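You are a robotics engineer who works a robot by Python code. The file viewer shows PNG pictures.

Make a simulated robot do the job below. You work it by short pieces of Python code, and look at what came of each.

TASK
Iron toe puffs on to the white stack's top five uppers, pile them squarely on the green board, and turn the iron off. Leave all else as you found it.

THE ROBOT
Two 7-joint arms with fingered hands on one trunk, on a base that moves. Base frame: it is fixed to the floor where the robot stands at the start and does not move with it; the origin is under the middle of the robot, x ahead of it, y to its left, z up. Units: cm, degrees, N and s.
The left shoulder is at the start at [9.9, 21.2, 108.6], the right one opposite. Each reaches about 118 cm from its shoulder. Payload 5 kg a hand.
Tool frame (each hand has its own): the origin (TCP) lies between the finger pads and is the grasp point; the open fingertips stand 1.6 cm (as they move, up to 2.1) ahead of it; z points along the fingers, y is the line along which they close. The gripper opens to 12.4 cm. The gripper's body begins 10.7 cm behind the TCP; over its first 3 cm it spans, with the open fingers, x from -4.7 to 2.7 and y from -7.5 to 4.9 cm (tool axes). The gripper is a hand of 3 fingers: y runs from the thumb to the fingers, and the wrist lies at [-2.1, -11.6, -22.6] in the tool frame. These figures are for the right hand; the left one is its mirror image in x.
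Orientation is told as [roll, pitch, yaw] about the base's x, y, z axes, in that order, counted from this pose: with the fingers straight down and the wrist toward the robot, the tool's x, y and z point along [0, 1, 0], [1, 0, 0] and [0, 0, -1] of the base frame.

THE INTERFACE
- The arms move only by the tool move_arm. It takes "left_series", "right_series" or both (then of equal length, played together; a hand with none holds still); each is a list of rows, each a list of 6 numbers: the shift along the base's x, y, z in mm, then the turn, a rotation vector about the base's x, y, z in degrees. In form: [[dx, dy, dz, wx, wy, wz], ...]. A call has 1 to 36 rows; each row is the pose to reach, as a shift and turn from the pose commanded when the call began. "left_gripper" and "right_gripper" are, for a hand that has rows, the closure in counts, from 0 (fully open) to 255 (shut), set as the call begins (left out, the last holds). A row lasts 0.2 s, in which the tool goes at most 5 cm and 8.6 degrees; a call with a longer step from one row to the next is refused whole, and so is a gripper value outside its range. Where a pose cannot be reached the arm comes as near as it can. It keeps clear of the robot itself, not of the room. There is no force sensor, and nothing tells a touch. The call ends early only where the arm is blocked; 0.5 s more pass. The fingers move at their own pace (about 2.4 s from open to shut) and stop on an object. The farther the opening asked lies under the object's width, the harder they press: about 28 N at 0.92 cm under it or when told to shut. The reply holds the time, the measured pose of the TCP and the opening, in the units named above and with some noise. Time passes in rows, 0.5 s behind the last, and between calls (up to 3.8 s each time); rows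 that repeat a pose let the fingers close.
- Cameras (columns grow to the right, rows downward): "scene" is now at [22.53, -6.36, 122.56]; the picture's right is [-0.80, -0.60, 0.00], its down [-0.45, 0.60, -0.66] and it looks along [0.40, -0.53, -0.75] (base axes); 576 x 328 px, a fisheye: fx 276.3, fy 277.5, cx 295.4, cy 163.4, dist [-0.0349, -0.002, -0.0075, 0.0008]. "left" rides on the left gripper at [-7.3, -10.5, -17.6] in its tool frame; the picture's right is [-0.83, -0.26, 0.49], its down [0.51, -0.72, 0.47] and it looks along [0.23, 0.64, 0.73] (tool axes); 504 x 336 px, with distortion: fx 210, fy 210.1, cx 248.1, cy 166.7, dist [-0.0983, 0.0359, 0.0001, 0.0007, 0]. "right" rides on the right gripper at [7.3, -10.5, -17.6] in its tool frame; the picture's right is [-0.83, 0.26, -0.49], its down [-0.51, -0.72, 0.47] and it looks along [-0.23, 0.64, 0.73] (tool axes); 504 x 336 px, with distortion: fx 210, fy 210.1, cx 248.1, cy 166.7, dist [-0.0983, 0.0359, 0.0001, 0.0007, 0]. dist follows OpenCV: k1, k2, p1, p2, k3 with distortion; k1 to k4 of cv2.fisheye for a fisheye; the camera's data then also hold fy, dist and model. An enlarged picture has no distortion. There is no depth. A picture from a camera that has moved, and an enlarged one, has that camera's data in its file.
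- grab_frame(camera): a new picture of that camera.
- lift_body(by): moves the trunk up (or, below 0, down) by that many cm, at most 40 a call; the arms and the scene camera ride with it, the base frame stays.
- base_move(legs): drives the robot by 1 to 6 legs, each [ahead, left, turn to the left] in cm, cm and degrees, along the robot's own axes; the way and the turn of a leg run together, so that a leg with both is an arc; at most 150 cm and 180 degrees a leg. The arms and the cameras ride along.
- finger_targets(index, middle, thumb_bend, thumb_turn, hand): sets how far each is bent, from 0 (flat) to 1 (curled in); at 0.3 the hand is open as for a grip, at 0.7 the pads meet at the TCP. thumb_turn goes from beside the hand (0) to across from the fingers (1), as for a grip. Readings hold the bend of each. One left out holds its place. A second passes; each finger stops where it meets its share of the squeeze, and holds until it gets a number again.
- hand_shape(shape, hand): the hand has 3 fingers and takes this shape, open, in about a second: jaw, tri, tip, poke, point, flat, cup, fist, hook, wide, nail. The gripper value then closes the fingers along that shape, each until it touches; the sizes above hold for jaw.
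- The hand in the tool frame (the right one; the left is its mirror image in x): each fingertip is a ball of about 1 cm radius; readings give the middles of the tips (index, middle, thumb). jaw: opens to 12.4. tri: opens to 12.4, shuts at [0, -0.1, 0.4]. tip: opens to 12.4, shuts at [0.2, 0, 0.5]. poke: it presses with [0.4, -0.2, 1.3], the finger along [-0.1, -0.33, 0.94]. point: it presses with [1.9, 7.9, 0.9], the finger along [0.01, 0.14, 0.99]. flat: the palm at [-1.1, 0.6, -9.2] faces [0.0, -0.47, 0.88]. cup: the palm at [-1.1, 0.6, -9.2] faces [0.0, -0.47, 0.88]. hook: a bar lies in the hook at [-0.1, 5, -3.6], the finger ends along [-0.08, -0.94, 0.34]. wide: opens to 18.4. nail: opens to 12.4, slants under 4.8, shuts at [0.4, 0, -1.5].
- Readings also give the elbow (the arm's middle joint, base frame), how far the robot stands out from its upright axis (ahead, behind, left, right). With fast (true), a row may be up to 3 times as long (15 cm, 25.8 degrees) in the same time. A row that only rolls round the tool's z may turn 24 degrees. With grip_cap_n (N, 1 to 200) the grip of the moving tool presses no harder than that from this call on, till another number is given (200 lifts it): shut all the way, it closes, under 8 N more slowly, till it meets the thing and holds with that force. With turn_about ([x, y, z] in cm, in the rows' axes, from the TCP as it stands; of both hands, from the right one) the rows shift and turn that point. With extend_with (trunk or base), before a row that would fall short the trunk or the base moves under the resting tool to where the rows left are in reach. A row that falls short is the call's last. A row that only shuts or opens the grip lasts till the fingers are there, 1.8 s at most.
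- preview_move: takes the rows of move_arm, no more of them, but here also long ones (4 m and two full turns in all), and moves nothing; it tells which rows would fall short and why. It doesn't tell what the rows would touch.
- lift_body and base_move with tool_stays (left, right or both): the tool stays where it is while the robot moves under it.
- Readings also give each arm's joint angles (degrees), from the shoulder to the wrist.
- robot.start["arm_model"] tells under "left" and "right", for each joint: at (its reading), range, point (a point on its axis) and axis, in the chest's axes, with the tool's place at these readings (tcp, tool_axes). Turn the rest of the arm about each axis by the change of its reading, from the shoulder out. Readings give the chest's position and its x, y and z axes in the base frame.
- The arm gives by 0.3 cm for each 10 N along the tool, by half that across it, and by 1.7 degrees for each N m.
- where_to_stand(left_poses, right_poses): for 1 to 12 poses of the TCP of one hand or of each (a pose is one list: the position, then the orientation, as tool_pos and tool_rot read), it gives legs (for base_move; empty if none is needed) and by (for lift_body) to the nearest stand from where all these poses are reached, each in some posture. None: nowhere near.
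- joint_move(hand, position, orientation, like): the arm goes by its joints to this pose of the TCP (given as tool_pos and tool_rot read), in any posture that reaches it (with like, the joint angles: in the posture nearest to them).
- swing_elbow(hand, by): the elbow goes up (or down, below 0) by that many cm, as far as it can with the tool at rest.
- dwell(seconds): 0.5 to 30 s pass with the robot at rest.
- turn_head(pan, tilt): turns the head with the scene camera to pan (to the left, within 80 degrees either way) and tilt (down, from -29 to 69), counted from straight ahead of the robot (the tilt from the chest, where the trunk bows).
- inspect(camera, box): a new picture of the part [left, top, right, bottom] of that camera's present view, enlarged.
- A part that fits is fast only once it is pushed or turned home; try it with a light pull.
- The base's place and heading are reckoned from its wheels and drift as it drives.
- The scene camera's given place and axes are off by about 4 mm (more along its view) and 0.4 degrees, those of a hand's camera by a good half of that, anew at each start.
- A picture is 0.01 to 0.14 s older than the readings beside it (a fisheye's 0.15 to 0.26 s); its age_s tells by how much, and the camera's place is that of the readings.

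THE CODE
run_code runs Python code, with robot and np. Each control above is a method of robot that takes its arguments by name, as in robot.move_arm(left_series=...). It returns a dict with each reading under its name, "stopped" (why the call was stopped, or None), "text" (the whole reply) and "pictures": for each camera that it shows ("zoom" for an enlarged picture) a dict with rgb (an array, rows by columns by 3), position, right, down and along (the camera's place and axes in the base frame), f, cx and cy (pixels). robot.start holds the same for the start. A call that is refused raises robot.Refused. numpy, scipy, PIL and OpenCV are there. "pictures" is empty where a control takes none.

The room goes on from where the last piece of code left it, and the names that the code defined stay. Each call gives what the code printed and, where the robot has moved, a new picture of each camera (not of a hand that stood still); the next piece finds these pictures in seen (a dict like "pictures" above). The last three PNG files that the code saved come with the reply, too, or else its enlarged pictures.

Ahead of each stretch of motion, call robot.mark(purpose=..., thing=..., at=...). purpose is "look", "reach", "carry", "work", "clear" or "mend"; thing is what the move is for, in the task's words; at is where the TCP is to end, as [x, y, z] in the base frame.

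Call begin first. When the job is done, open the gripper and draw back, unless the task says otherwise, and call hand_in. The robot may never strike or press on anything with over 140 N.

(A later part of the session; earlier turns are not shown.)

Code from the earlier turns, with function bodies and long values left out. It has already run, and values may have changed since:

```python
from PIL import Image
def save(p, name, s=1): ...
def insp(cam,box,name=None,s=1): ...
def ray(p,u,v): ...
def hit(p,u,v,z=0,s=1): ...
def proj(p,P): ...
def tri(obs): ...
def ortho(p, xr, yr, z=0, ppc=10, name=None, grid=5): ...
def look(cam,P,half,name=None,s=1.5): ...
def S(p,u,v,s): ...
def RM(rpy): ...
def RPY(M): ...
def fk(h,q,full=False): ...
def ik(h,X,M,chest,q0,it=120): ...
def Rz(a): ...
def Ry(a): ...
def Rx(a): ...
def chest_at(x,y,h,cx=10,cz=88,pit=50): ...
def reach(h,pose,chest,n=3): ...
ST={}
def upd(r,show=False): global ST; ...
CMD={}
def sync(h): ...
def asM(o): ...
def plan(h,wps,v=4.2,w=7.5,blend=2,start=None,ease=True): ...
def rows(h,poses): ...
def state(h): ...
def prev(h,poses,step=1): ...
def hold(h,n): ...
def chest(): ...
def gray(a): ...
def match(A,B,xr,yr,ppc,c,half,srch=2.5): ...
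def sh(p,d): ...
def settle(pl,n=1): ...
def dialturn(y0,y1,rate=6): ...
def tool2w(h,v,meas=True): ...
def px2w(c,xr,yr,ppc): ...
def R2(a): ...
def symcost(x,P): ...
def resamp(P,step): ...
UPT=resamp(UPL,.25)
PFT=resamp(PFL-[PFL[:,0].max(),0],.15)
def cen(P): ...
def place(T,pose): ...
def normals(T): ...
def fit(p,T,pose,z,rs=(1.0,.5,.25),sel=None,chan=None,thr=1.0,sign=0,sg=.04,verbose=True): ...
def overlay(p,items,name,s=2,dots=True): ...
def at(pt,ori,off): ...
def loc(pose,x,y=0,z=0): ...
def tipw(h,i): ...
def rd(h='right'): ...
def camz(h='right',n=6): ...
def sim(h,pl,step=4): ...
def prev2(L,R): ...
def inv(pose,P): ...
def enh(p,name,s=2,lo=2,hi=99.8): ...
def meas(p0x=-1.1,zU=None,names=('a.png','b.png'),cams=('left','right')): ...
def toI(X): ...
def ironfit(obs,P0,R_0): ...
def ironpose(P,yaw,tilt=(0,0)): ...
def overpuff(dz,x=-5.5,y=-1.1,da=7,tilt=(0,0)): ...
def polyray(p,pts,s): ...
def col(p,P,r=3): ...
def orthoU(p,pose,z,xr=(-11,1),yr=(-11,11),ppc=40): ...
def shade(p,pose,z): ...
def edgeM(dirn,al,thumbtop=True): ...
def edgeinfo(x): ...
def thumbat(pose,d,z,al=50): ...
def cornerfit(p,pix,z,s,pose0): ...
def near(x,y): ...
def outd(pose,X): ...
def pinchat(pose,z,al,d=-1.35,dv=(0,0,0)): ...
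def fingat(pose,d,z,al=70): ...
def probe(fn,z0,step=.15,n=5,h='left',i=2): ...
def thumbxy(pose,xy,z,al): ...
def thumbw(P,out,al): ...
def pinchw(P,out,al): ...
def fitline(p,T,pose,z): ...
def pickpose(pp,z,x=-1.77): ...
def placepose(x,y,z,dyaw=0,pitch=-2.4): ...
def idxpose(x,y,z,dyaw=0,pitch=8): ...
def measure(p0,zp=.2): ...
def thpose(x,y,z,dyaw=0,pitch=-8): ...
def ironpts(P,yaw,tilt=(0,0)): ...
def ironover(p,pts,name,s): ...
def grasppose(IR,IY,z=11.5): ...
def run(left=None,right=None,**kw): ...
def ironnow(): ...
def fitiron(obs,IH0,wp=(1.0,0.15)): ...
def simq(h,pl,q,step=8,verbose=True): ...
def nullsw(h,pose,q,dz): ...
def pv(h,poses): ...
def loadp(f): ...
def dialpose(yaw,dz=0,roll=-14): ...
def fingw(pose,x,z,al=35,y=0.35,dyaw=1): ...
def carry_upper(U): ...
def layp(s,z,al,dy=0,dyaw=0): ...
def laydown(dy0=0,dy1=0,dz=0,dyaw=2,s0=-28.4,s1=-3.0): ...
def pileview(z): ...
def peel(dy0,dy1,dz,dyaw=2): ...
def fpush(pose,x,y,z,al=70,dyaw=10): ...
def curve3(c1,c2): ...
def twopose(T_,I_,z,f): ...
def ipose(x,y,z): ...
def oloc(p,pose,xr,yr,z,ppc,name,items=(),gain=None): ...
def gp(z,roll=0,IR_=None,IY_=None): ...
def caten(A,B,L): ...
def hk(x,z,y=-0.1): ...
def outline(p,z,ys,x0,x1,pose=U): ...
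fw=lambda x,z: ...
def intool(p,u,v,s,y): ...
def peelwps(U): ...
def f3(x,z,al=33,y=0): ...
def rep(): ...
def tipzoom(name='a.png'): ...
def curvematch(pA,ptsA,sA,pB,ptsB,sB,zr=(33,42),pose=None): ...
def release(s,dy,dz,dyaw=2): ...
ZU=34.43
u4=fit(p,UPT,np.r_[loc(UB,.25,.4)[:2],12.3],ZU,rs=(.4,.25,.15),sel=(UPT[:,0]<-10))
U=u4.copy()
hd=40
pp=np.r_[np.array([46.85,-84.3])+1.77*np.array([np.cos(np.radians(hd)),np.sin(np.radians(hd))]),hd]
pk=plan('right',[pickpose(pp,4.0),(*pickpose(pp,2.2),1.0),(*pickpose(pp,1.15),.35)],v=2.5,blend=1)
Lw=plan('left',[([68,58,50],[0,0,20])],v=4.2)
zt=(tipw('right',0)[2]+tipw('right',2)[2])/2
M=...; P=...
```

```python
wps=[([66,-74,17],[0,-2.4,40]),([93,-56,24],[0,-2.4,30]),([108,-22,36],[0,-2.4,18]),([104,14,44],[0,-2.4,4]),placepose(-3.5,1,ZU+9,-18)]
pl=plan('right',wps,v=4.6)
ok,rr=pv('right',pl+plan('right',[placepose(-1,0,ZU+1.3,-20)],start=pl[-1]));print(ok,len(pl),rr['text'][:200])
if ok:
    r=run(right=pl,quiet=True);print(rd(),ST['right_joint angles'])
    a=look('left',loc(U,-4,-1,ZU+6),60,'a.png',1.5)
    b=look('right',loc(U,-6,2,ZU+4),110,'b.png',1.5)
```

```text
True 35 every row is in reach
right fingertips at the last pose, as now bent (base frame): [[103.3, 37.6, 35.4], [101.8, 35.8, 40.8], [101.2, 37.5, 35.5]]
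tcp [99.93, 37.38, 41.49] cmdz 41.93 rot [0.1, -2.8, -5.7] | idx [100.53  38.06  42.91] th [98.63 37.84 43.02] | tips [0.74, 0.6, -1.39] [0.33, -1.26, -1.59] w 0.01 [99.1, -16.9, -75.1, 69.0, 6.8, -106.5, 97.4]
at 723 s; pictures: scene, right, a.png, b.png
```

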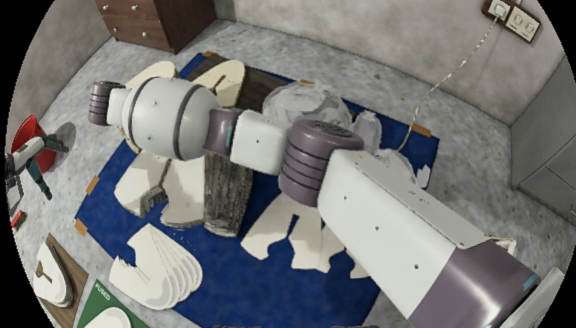

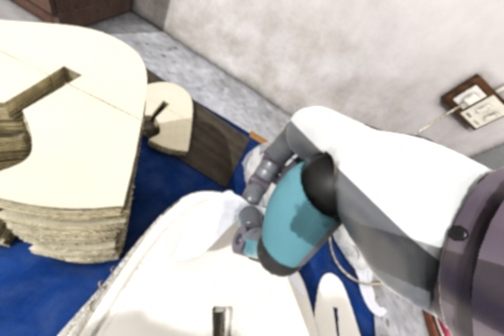

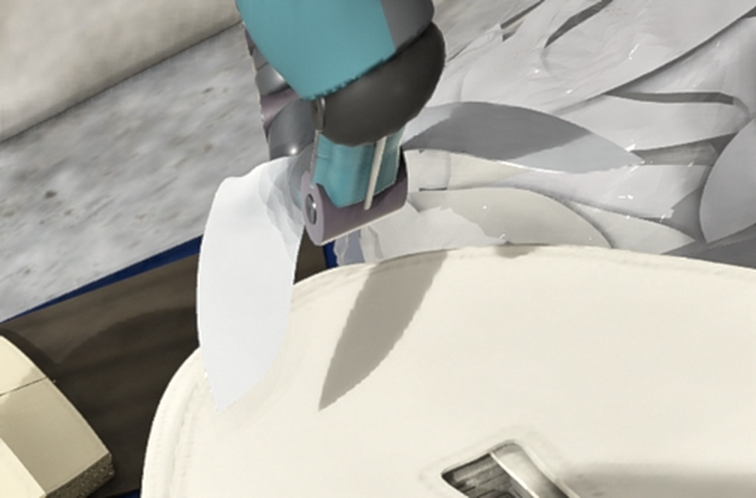

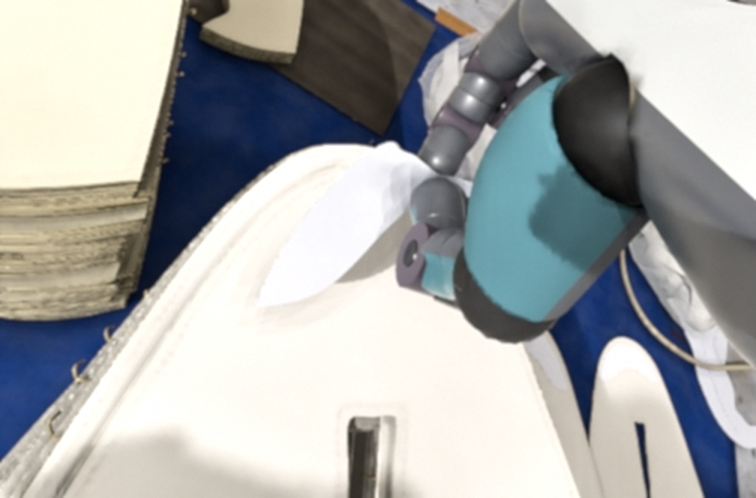

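```python
X,e=tri([S(a,221,410,1.5),S(b,257,307,1.5)]);print(e,inv(U,X[None]),X[2]-ZU)
pin=(tipw('right',0)+tipw('right',2))/2-[0,0,.3];print('pin',inv(U,pin[None]),pin[2]-ZU,'left rel',inv(U,X[None])-inv(U,pin[None]),X[2]-pin[2],np.linalg.norm(X-pin))
o,d=ray(a,(641+.5)/1.5-.5,(163+.5)/1.5-.5);d=d/np.linalg.norm(d)
t0=(pin-o)@d;dd=np.linalg.norm(o+t0*d-pin);print(dd)
for L_ in (8.7,9.0,9.3):
  for sg in (1,-1):
    Y=o+d*(t0+sg*np.sqrt(max(L_*L_-dd*dd,0)));print(L_,sg,inv(U,Y[None])-inv(U,pin[None]),Y[2]-pin[2],np.linalg.norm(Y-X))
print(inv(U,hit(a,443,476,ZU,1.5)[None]),inv(U,hit(a,512,440,ZU,1.5)[None]),inv(U,hit(b,349,417,ZU,1.5)[None]),inv(U,hit(b,395,415,ZU,1.5)[None]))
```

```text
[0.19852460216896872, 0.1985246021689626] [[-8.63  7.03]] 4.279330958225415
pin [[-3.9   1.32]] 8.233031089822028 left rel [[-4.73  5.71]] -3.9537001315966123 8.40725279316838
8.974726931326186
8.7 1 [[-6.35 -6.14]] -1.5581718429616984 12.206860070180014
8.7 -1 [[-6.35 -6.14]] -1.5581718429616984 12.206860070180014
9.0 1 [[-5.92 -6.49]] -1.9430333935406878 12.428414422166242
9.0 -1 [[-6.78 -5.8 ]] -1.173310292382709 12.019065417621187
9.3 1 [[-4.8 -7.4]] -2.9503470249748176 13.154925648831624
9.3 -1 [[-7.91 -4.89]] -0.16599666094857213 11.69834816270568
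[[-12.45   1.34]] [[-12.31  -0.92]] [[-12.08   1.58]] [[-12.07  -0.71]]
at 723 s; pictures: none, as the robot has not moved
```

```python
wps=[placepose(-2.3,1.3,ZU+4.8,-17),(*placepose(-1.5,0.5,ZU+3.0,-17),.9),(*placepose(-0.9,0,ZU+1.55,-17),.6)]
pl=plan('right',wps,v=1.6,w=4,blend=1.5);assert pv('right',pl)[0]
r=run(right=pl,quiet=True);print(rd());print(inv(U,((tipw('right',0)+tipw('right',2))/2)[None]))
a=look('left',loc(U,-4,0,ZU+1),50)
oloc(a,U,(-14,3),(-11,11),ZU+.05,40,'c.png',[(UPT,(255,0,0)),(PFT+[-1,0],(0,160,0))],gain=(120,255))
robot.mark(purpose="clear",thing="toe puff",at=list(map(float,placepose(-1.1,0,ZU+4.5,-10)[0])))
pl=[pl[-1]]*2+plan('right',[(*placepose(-0.9,0,ZU+2.7,-17),.4),placepose(-1.5,0,ZU+5,-10)],v=1,w=4,blend=1)
r=run(right=pl,rg=160,grip_cap_n=8,quiet=True);print(rd())
def both(n1='a.png',n2='b.png',g=(150,255)):
    a=look('left',loc(U,-4,0,ZU+1),45);bb=look('right',loc(U,-5,2,ZU),100)
    oloc(bb,U,(-14,3),(-11,11),ZU+.05,40,n1,[(UPT,(255,0,0)),(PFT+[-1,0],(0,160,0))],gain=g)
    oloc(a,U,(-14,3),(-11,11),ZU+.05,40,n2,[(UPT,(255,0,0)),(PFT+[-1,0],(0,160,0))],gain=g);return a,bb
a,bb=both()
```

```text
tcp [102.8, 37.04, 34.24] cmdz 34.48 rot [0.0, -2.8, -4.9] | idx [103.39  37.73  35.66] th [101.5   37.48  35.77] | tips [0.74, 0.6, -1.39] [0.33, -1.26, -1.59] w 0.01
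[[-1.18  0.37]]
tcp [102.21, 36.89, 37.78] cmdz 37.93 rot [0.0, -2.9, 2.0] | idx [105.46  37.35  39.45] th [98.81 37.06 39.22] | tips [0.35, 3.34, -1.5] [0.29, -3.31, -1.61] w 4.53
at 728 s; pictures: scene, right, c.png, a.png, b.png
```

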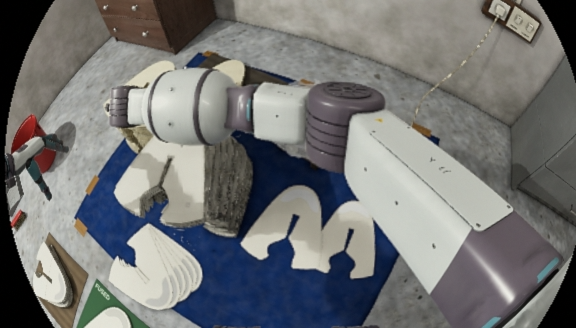

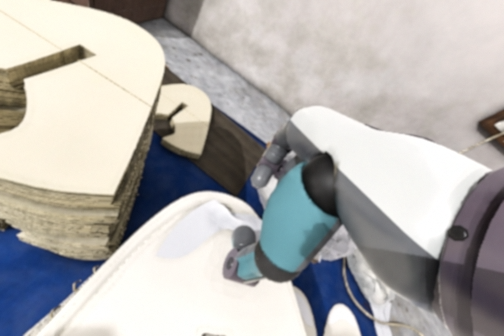

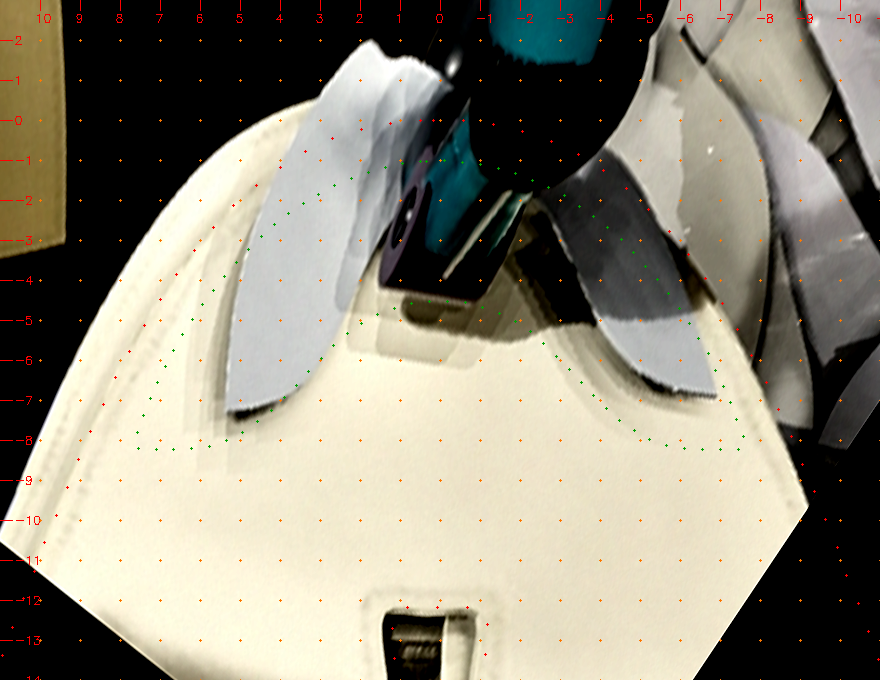

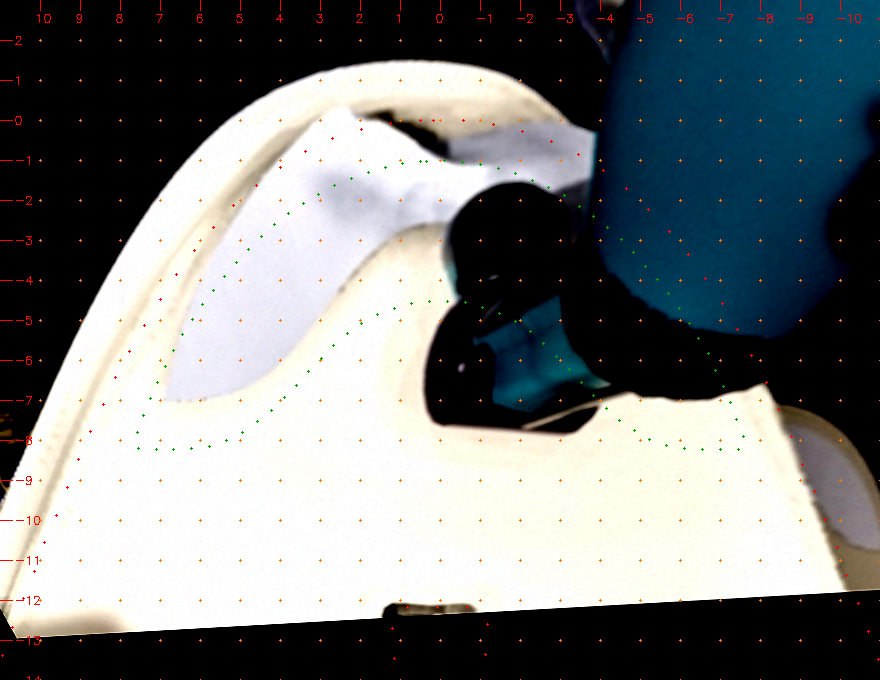

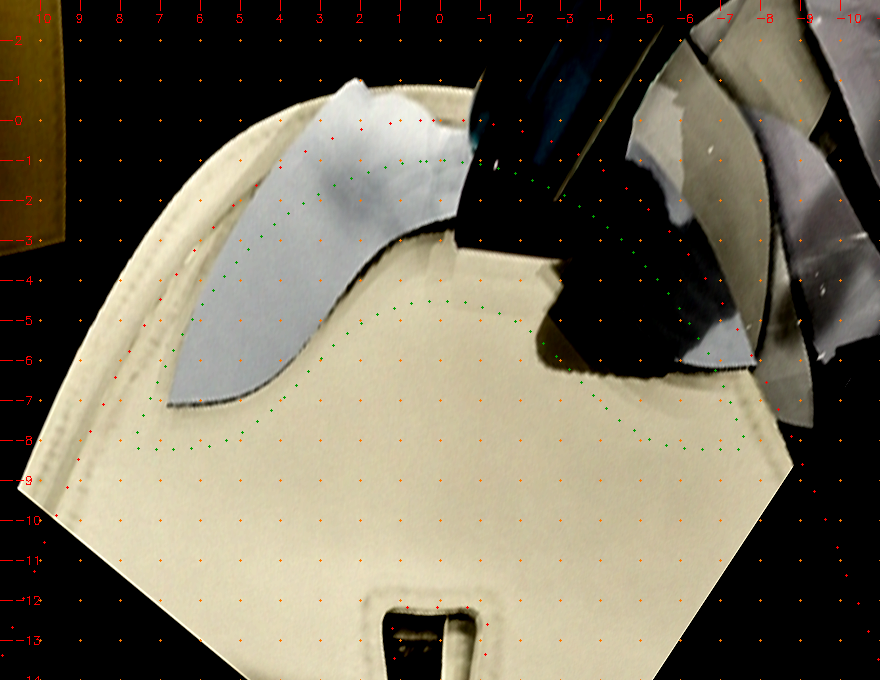

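```python
robot.mark(purpose="work",thing="toe puff",at=list(map(float,idxpose(-2.4,0.4,1.0)[0])))
pl=plan('right',[idxpose(-0.4,0.0,3.6)],v=1.0,w=4,blend=1.5);assert pv('right',pl)[0]
r=run(right=pl,rg=125,quiet=True);print(inv(U,tipw('right',0)[None]),tipw('right',0)[2]-ZU)
a=look('left',loc(U,-2,0,ZU+1),25,'a.png',1.6)
c=look('right',loc(U,-1.5,0,ZU+.5),40);im=np.clip((c['rgb'].astype(float)-130)*255/125,0,255).astype(np.uint8);Image.fromarray(im).resize((int(im.shape[1]*1.7),int(im.shape[0]*1.7)),Image.LANCZOS).save('b.png')
oloc(c,U,(-7,3),(-7,7),ZU+.5,60,'c.png',[(UPT,(255,0,0)),(PFT+[-1,0],(0,160,0))],gain=(150,255))
```

```text
[[-0.45  0.38]] 3.624482869141609
at 729 s; pictures: scene, right, a.png, b.png, c.png
```

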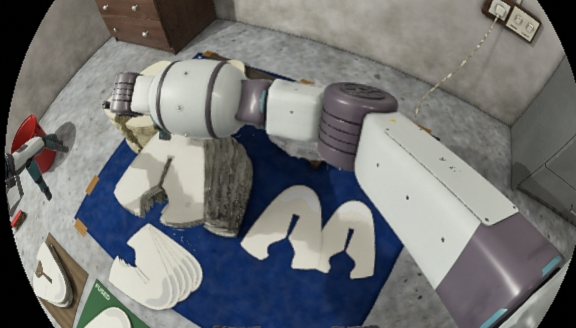

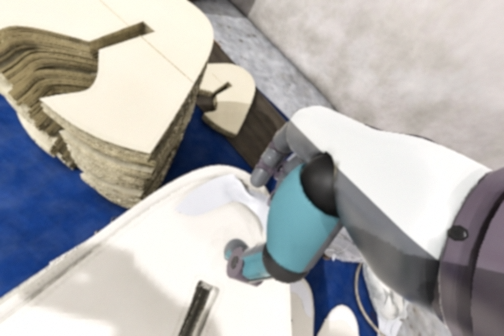

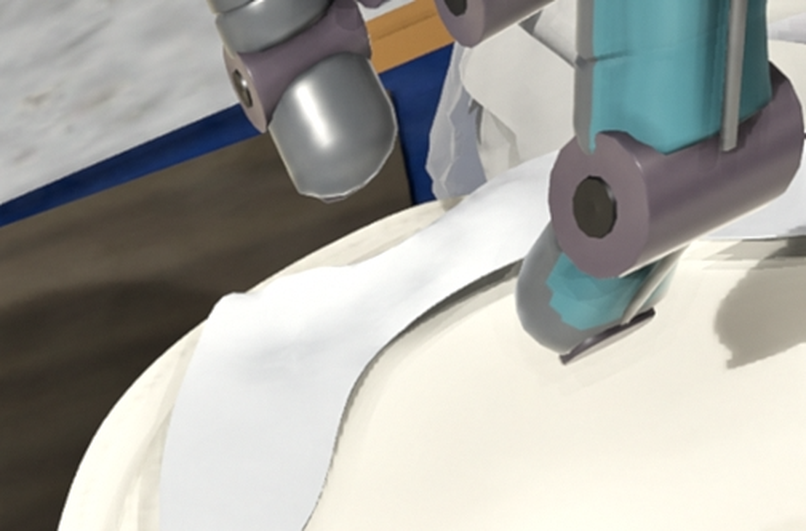

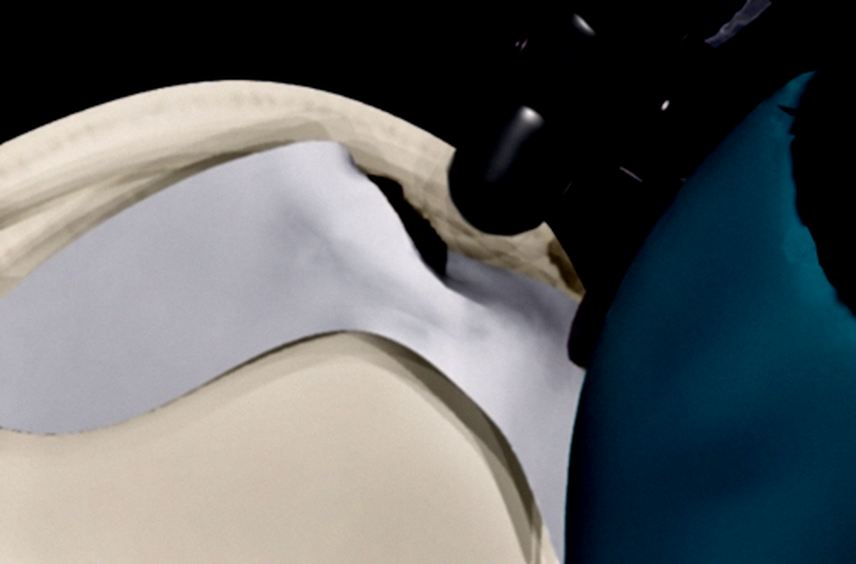

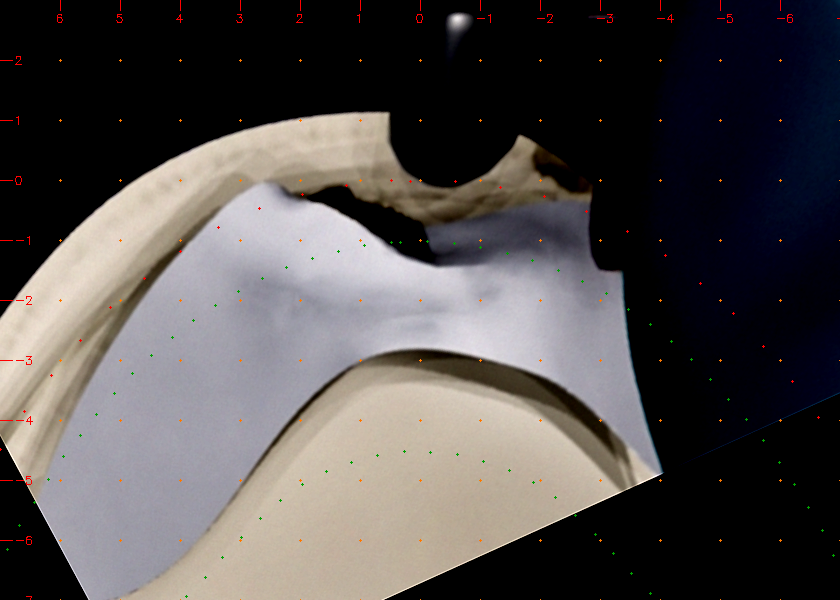

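```python
dz=.1
wps=[(*idxpose(-0.75,-0.8,2.3+dz),.6),(*idxpose(-1.1,-0.75,1.75+dz),.35),(*idxpose(-1.85,-0.55,1.25+dz),.35),(*idxpose(-2.35,-0.35,1.0+dz),.3)]
pl=plan('right',wps,v=.5,w=4,blend=1);assert pv('right',pl)[0]
r=run(right=pl,quiet=True);print(inv(U,tipw('right',0)[None]),tipw('right',0)[2]-ZU)
a,bb=both()
c=look('right',loc(U,-2.5,0,ZU+.5),40);im=np.clip((c['rgb'].astype(float)-100)*255/155,0,255).astype(np.uint8);Image.fromarray(im).resize((int(im.shape[1]*1.7),int(im.shape[0]*1.7)),Image.LANCZOS).save('c.png')
```

```text
[[-2.23 -0.04]] 1.0520899106438932
at 732 s; pictures: scene, right, a.png, b.png, c.png
```

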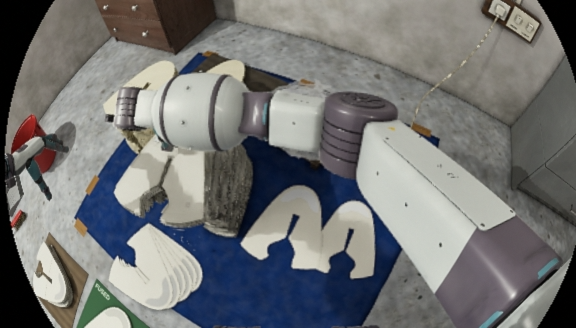

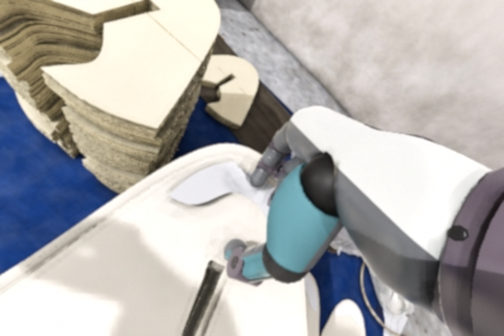

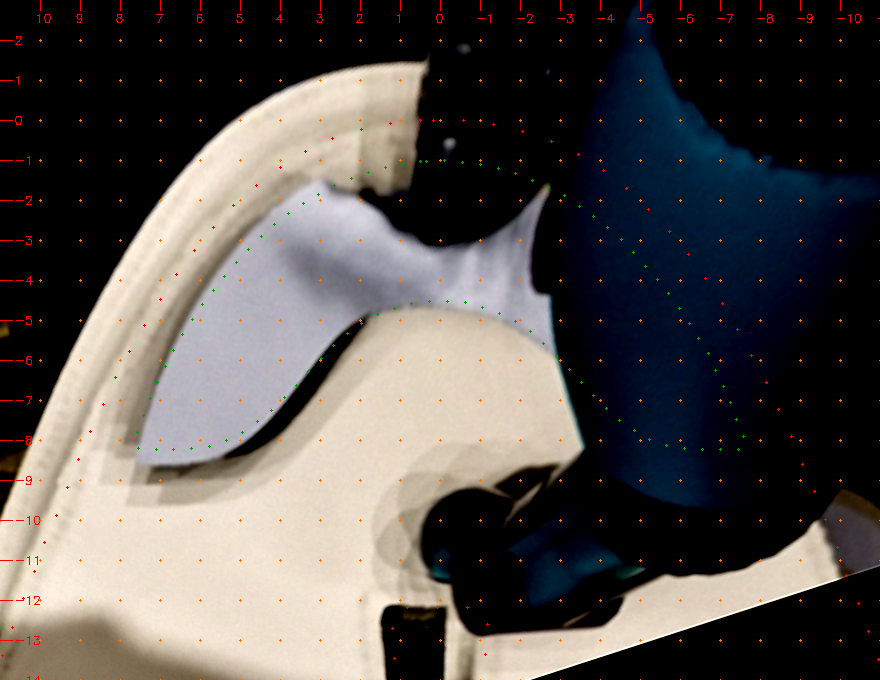

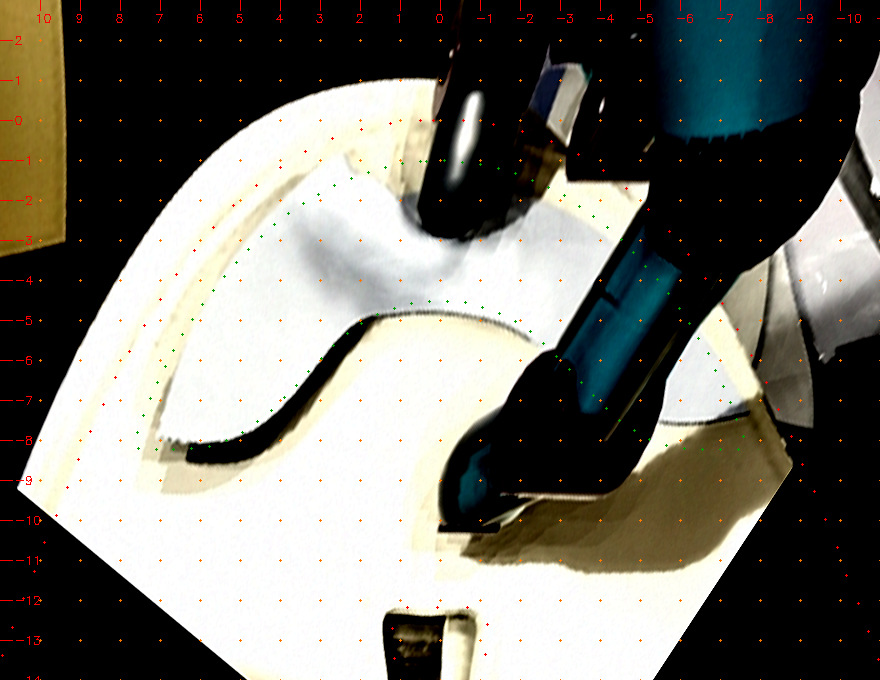

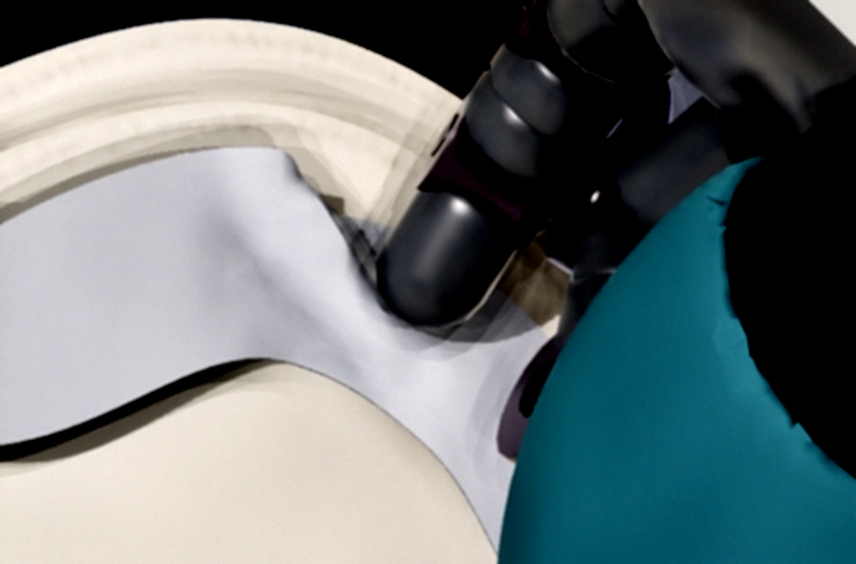

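```python
pl=plan('right',[(*idxpose(-2.2,-0.4,2.3),.6),idxpose(-1.2,1.4,3.2)],v=.9,w=4,blend=1);assert pv('right',pl)[0]
r=run(right=pl,quiet=True);print(inv(U,tipw('right',0)[None]),tipw('right',0)[2]-ZU)
a,bb=both()
def apexzoom(n='c.png',P=None):
    c=look('right',loc(U,-2.5,0.5,ZU+.5) if P is None else P,40);im=np.clip((c['rgb'].astype(float)-110)*255/145,0,255).astype(np.uint8);Image.fromarray(im).resize((int(im.shape[1]*1.7),int(im.shape[0]*1.7)),Image.LANCZOS).save(n);return c
c=apexzoom()
```

```text
[[-1.21  1.7 ]] 3.0930864687035395
at 734 s; pictures: scene, right, a.png, b.png, c.png
```

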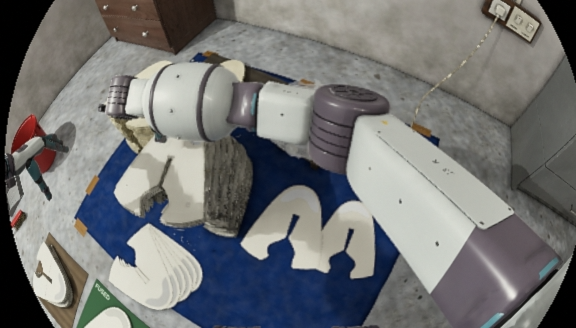

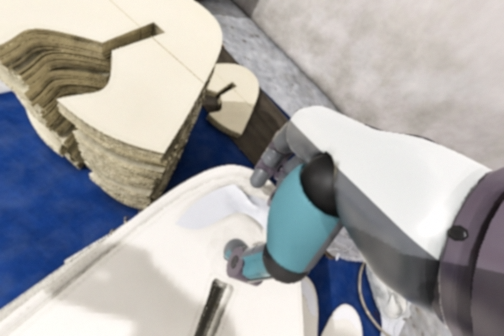

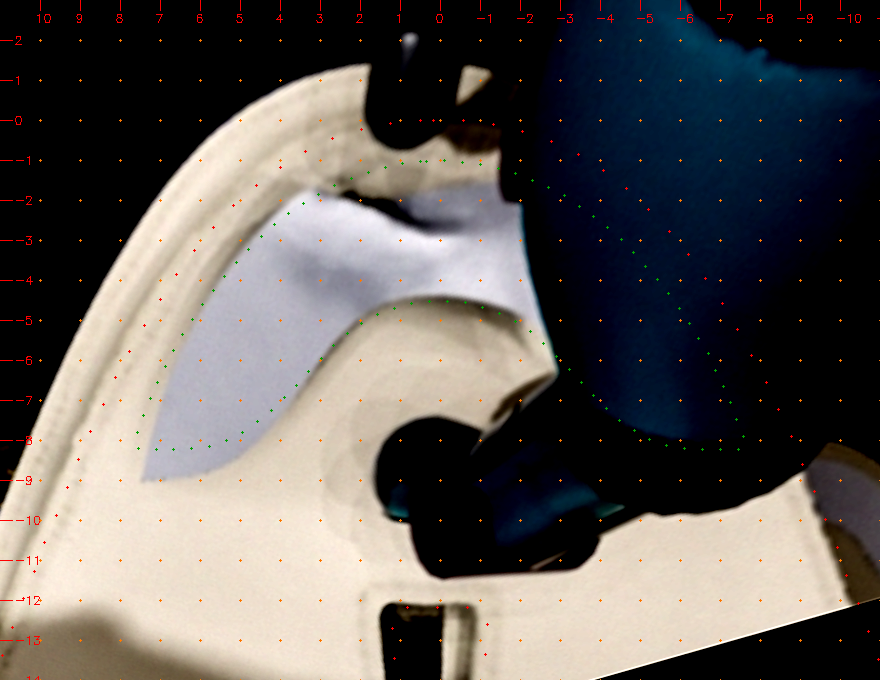

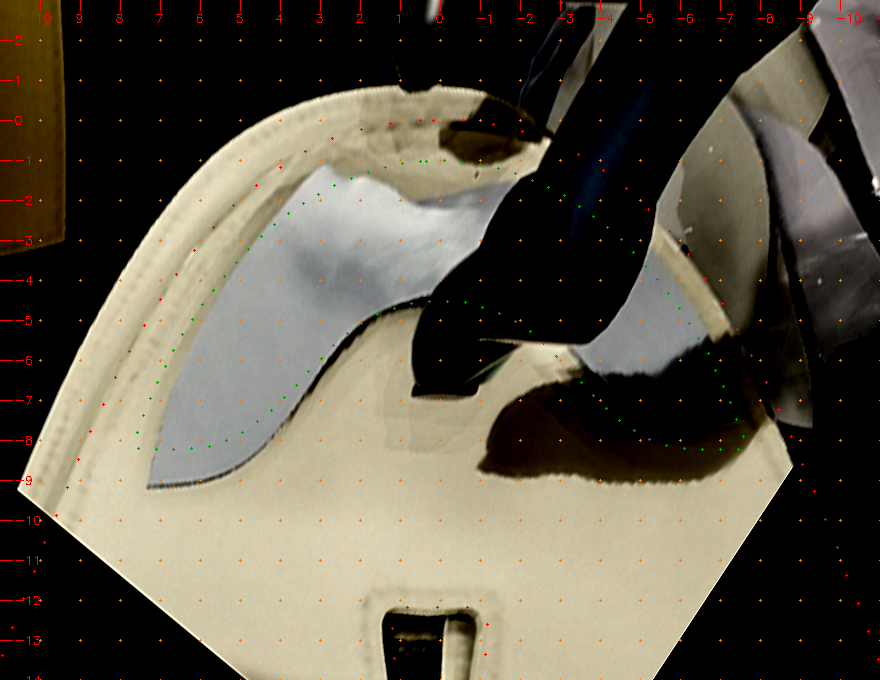

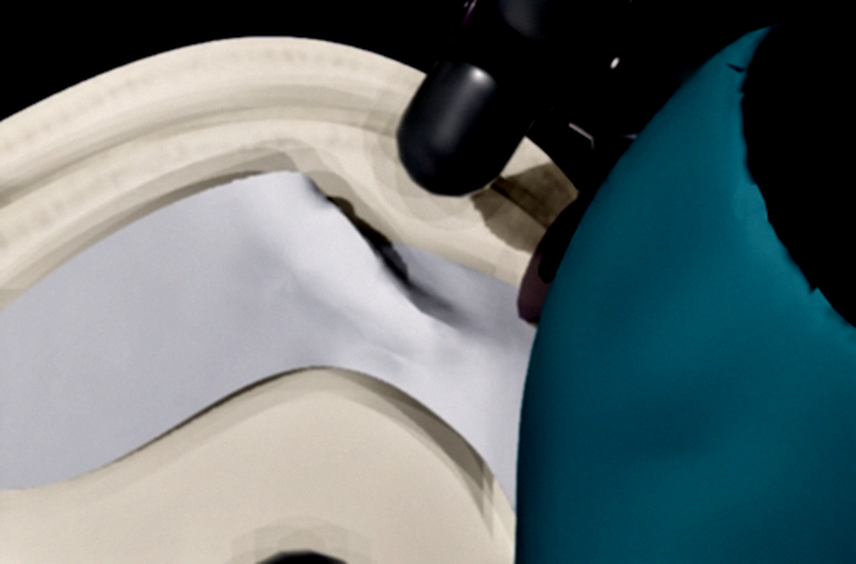

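```python
dz=.05
wps=[(*idxpose(-1.5,1.0,2.0+dz),.6),(*idxpose(-1.9,1.05,1.5+dz),.3),(*idxpose(-2.5,1.2,1.1+dz),.3),(*idxpose(-2.75,1.25,0.98+dz),.25)]
pl=plan('right',wps,v=.5,w=4,blend=1);assert pv('right',pl)[0]
r=run(right=pl,quiet=True);print(inv(U,tipw('right',0)[None]),tipw('right',0)[2]-ZU)
a,bb=both();c=apexzoom()
```

```text
[[-2.93  1.51]] 0.8039945071188299
at 737 s; pictures: scene, right, a.png, b.png, c.png
```

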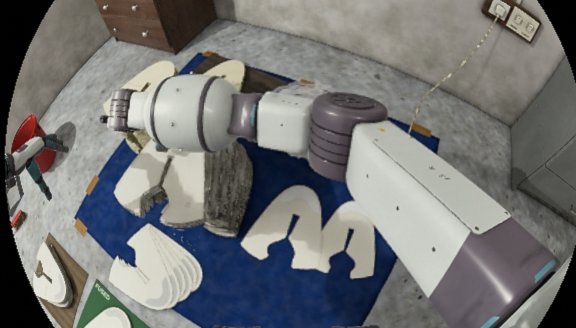

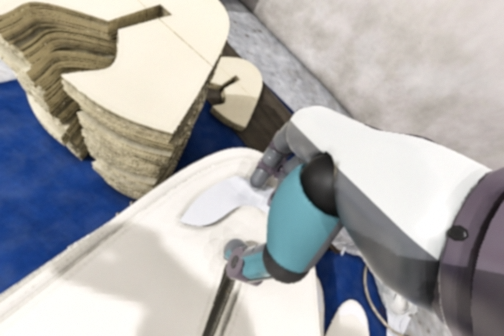

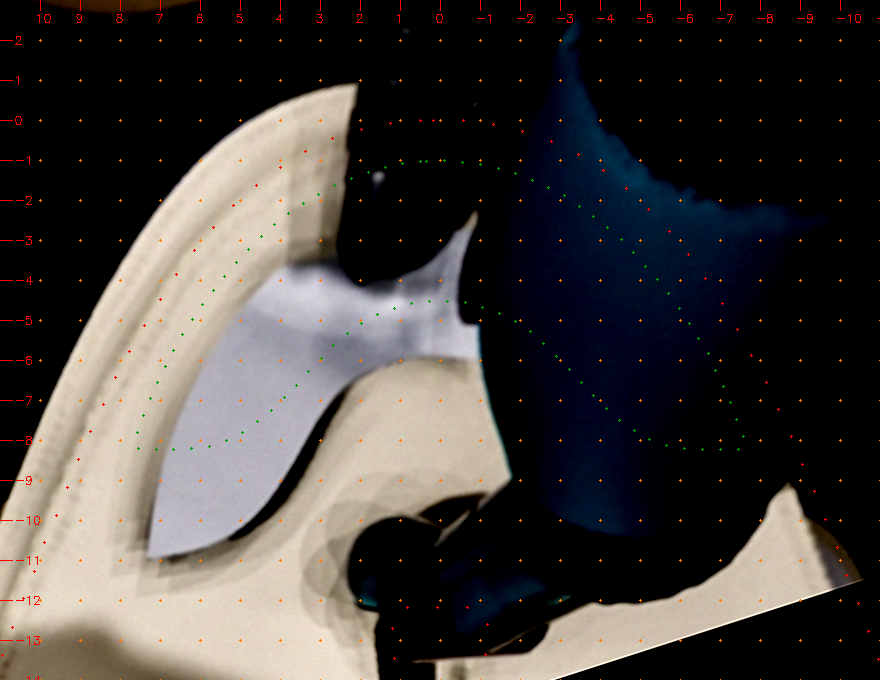

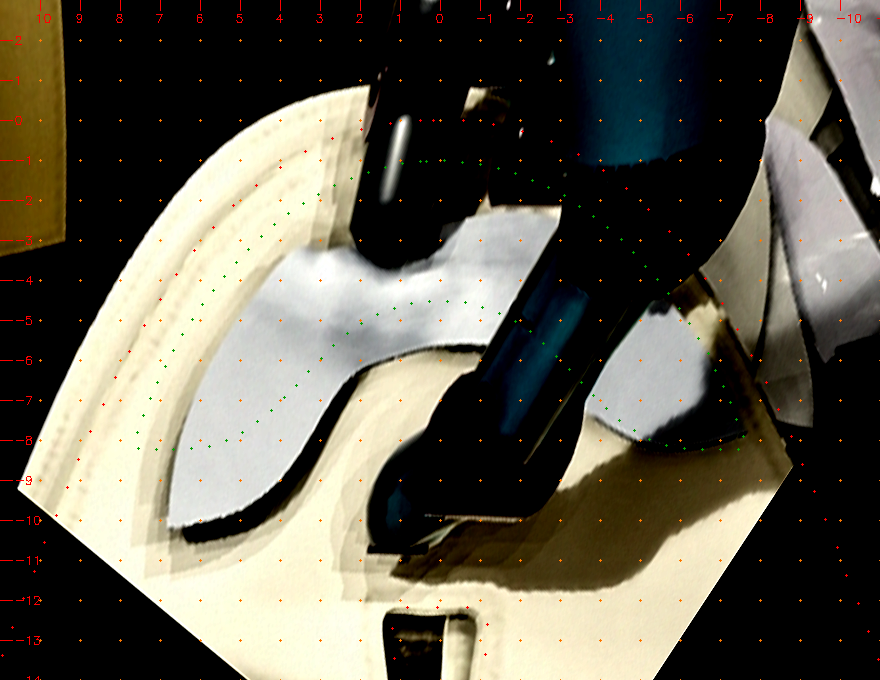

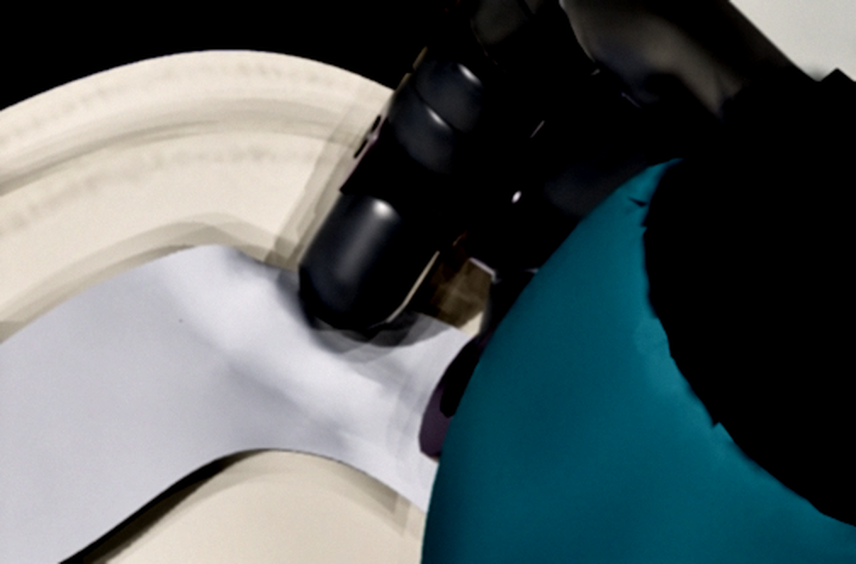

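```python
pl=plan('right',[(*idxpose(-1.15,1.3,1.05),.3)],v=.3,w=4,blend=1)
r=run(right=pl,quiet=True);print(inv(U,tipw('right',0)[None]),tipw('right',0)[2]-ZU)
a,bb=both();c=apexzoom()
```

```text
[[-1.34  1.59]] 0.7106855314773313
at 738 s; pictures: scene, right, a.png, b.png, c.png
```

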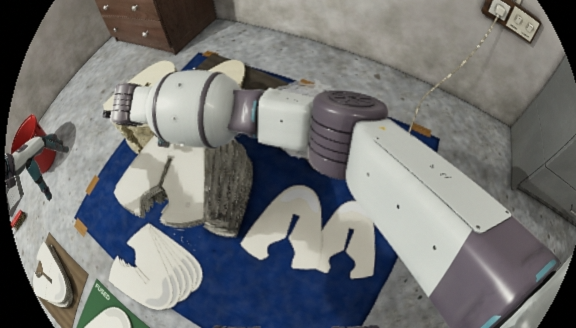

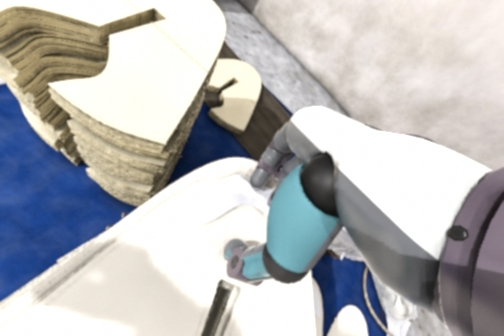

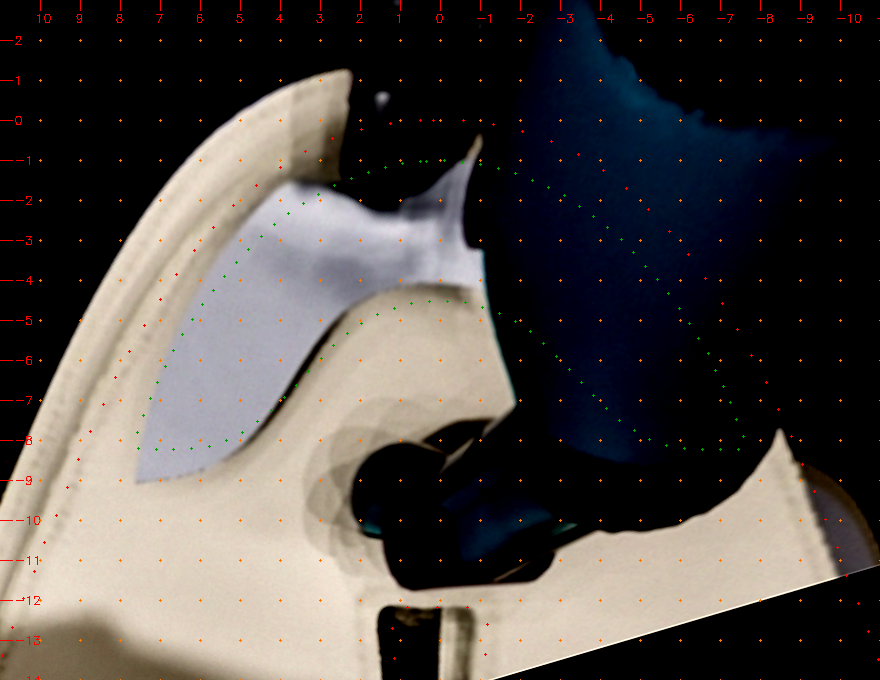

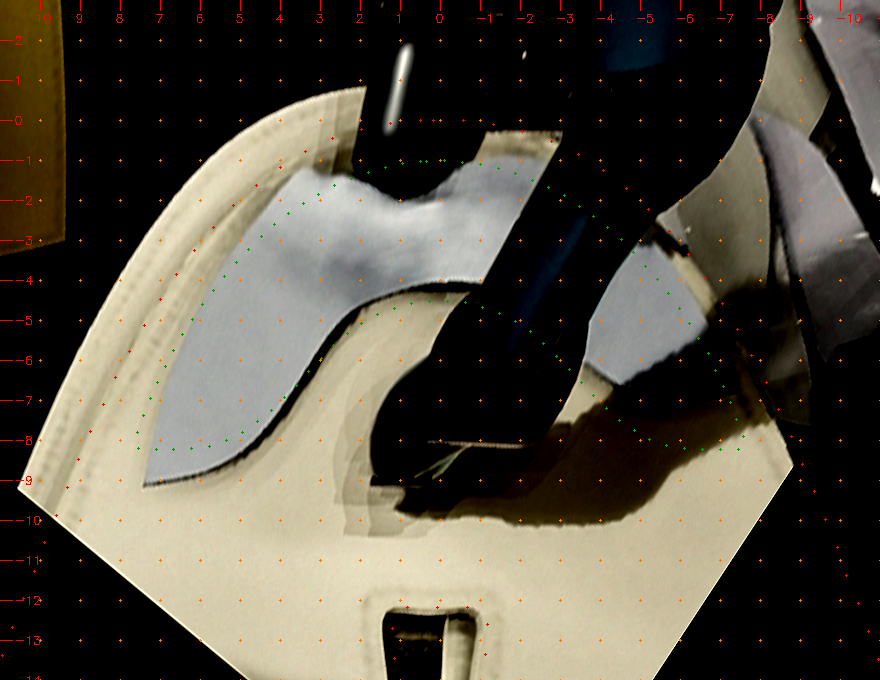

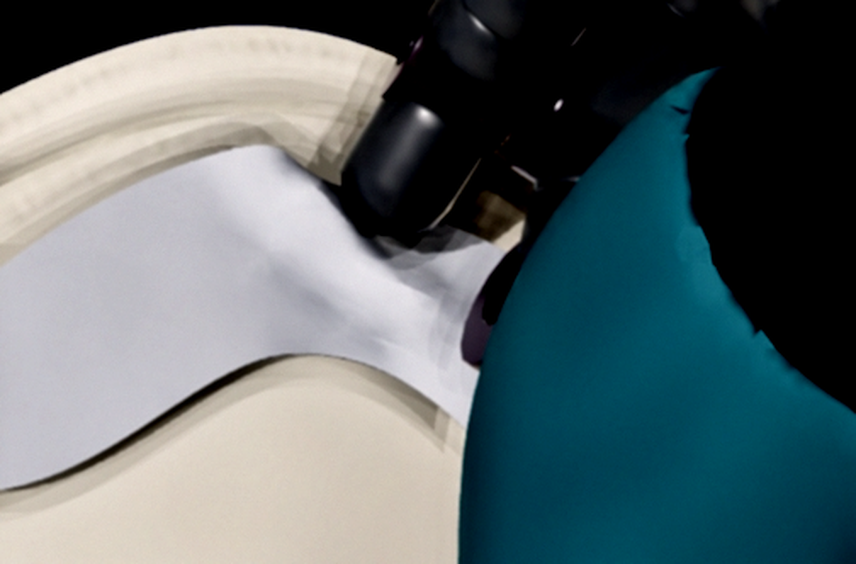

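```python
wps=[(*idxpose(-1.1,1.3,2.4),.6),thpose(-2.9,1.2,3.0),(*thpose(-2.8,1.2,1.9),.7),(*thpose(-2.8,1.2,1.05),.35)]
pl=plan('right',wps,v=1.8,w=5,blend=1);assert pv('right',pl)[0]
r=run(right=pl,quiet=True);print(inv(U,tipw('right',2)[None]),tipw('right',2)[2]-ZU)
a,bb=both();c=apexzoom()
```

```text
[[-2.79  1.38]] 0.8090292871349973
at 741 s; pictures: scene, right, a.png, b.png, c.png
```

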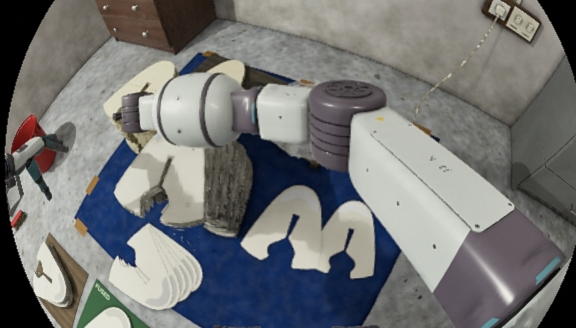

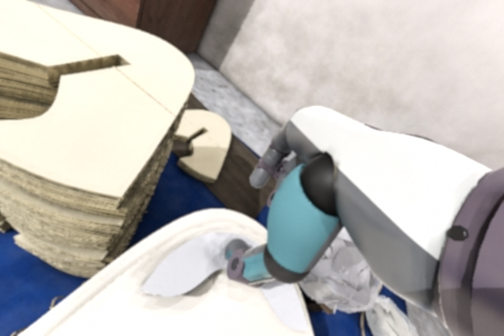

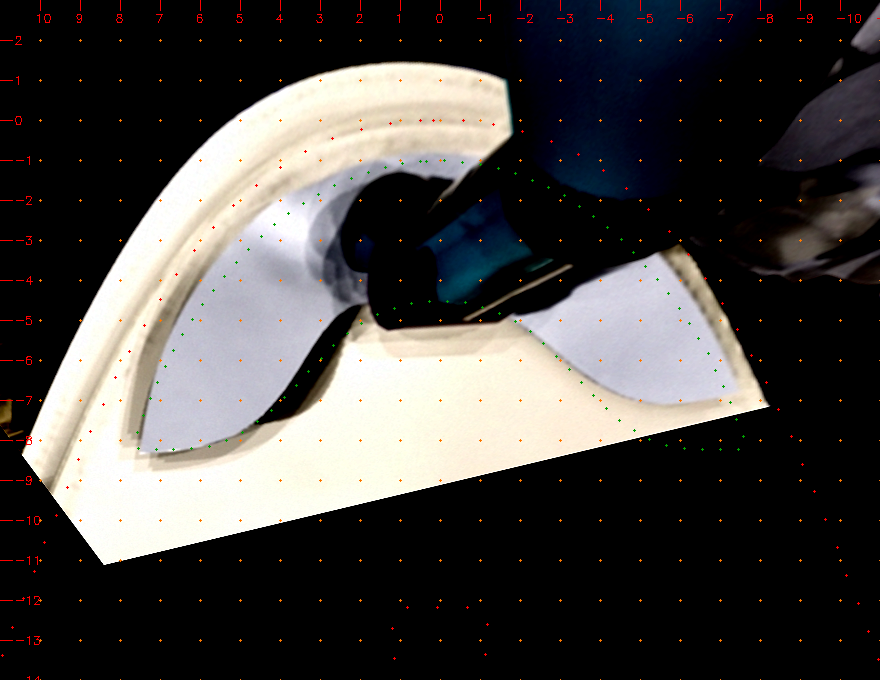

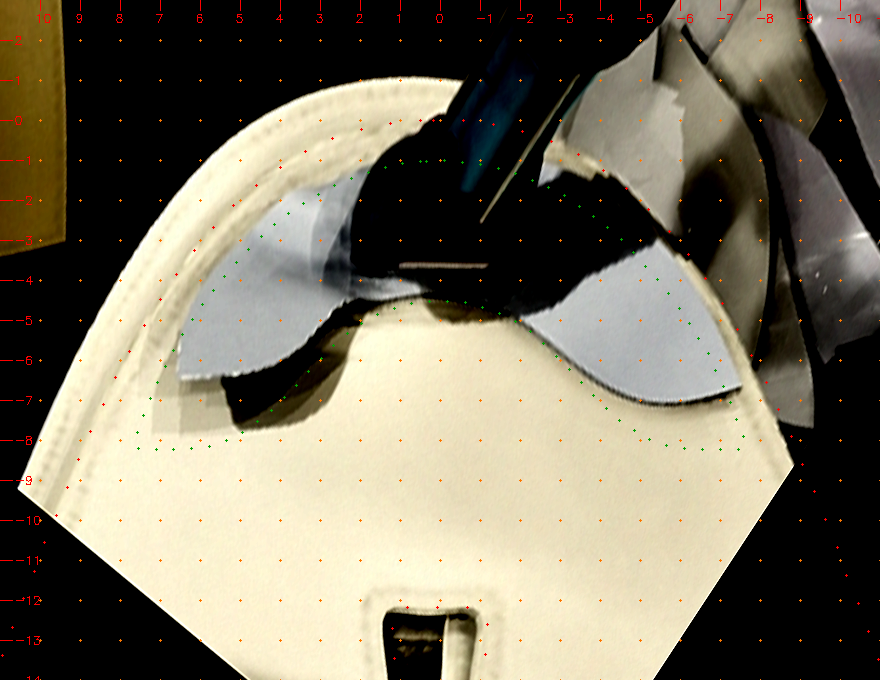

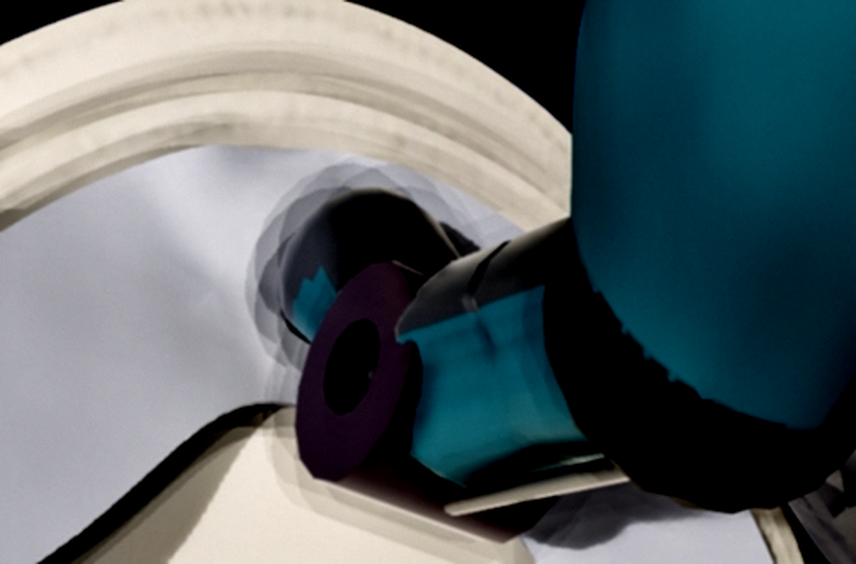

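```python
wps=[(*thpose(-2.8,1.2,2.4),.6),thpose(-4.7,-5.0,2.6),(*thpose(-4.7,-5.2,1.6),.7),(*thpose(-4.7,-5.2,1.12),.3),(*thpose(-5.55,-5.15,1.12),.25)]
pl=plan('right',wps,v=1.8,w=5,blend=1);assert pv('right',pl)[0]
r=run(right=pl,quiet=True);print(inv(U,tipw('right',2)[None]),tipw('right',2)[2]-ZU)
a,bb=both()
```

```text
[[-5.6  -4.93]] 0.9700119223279202
at 744 s; pictures: scene, right, a.png, b.png
```

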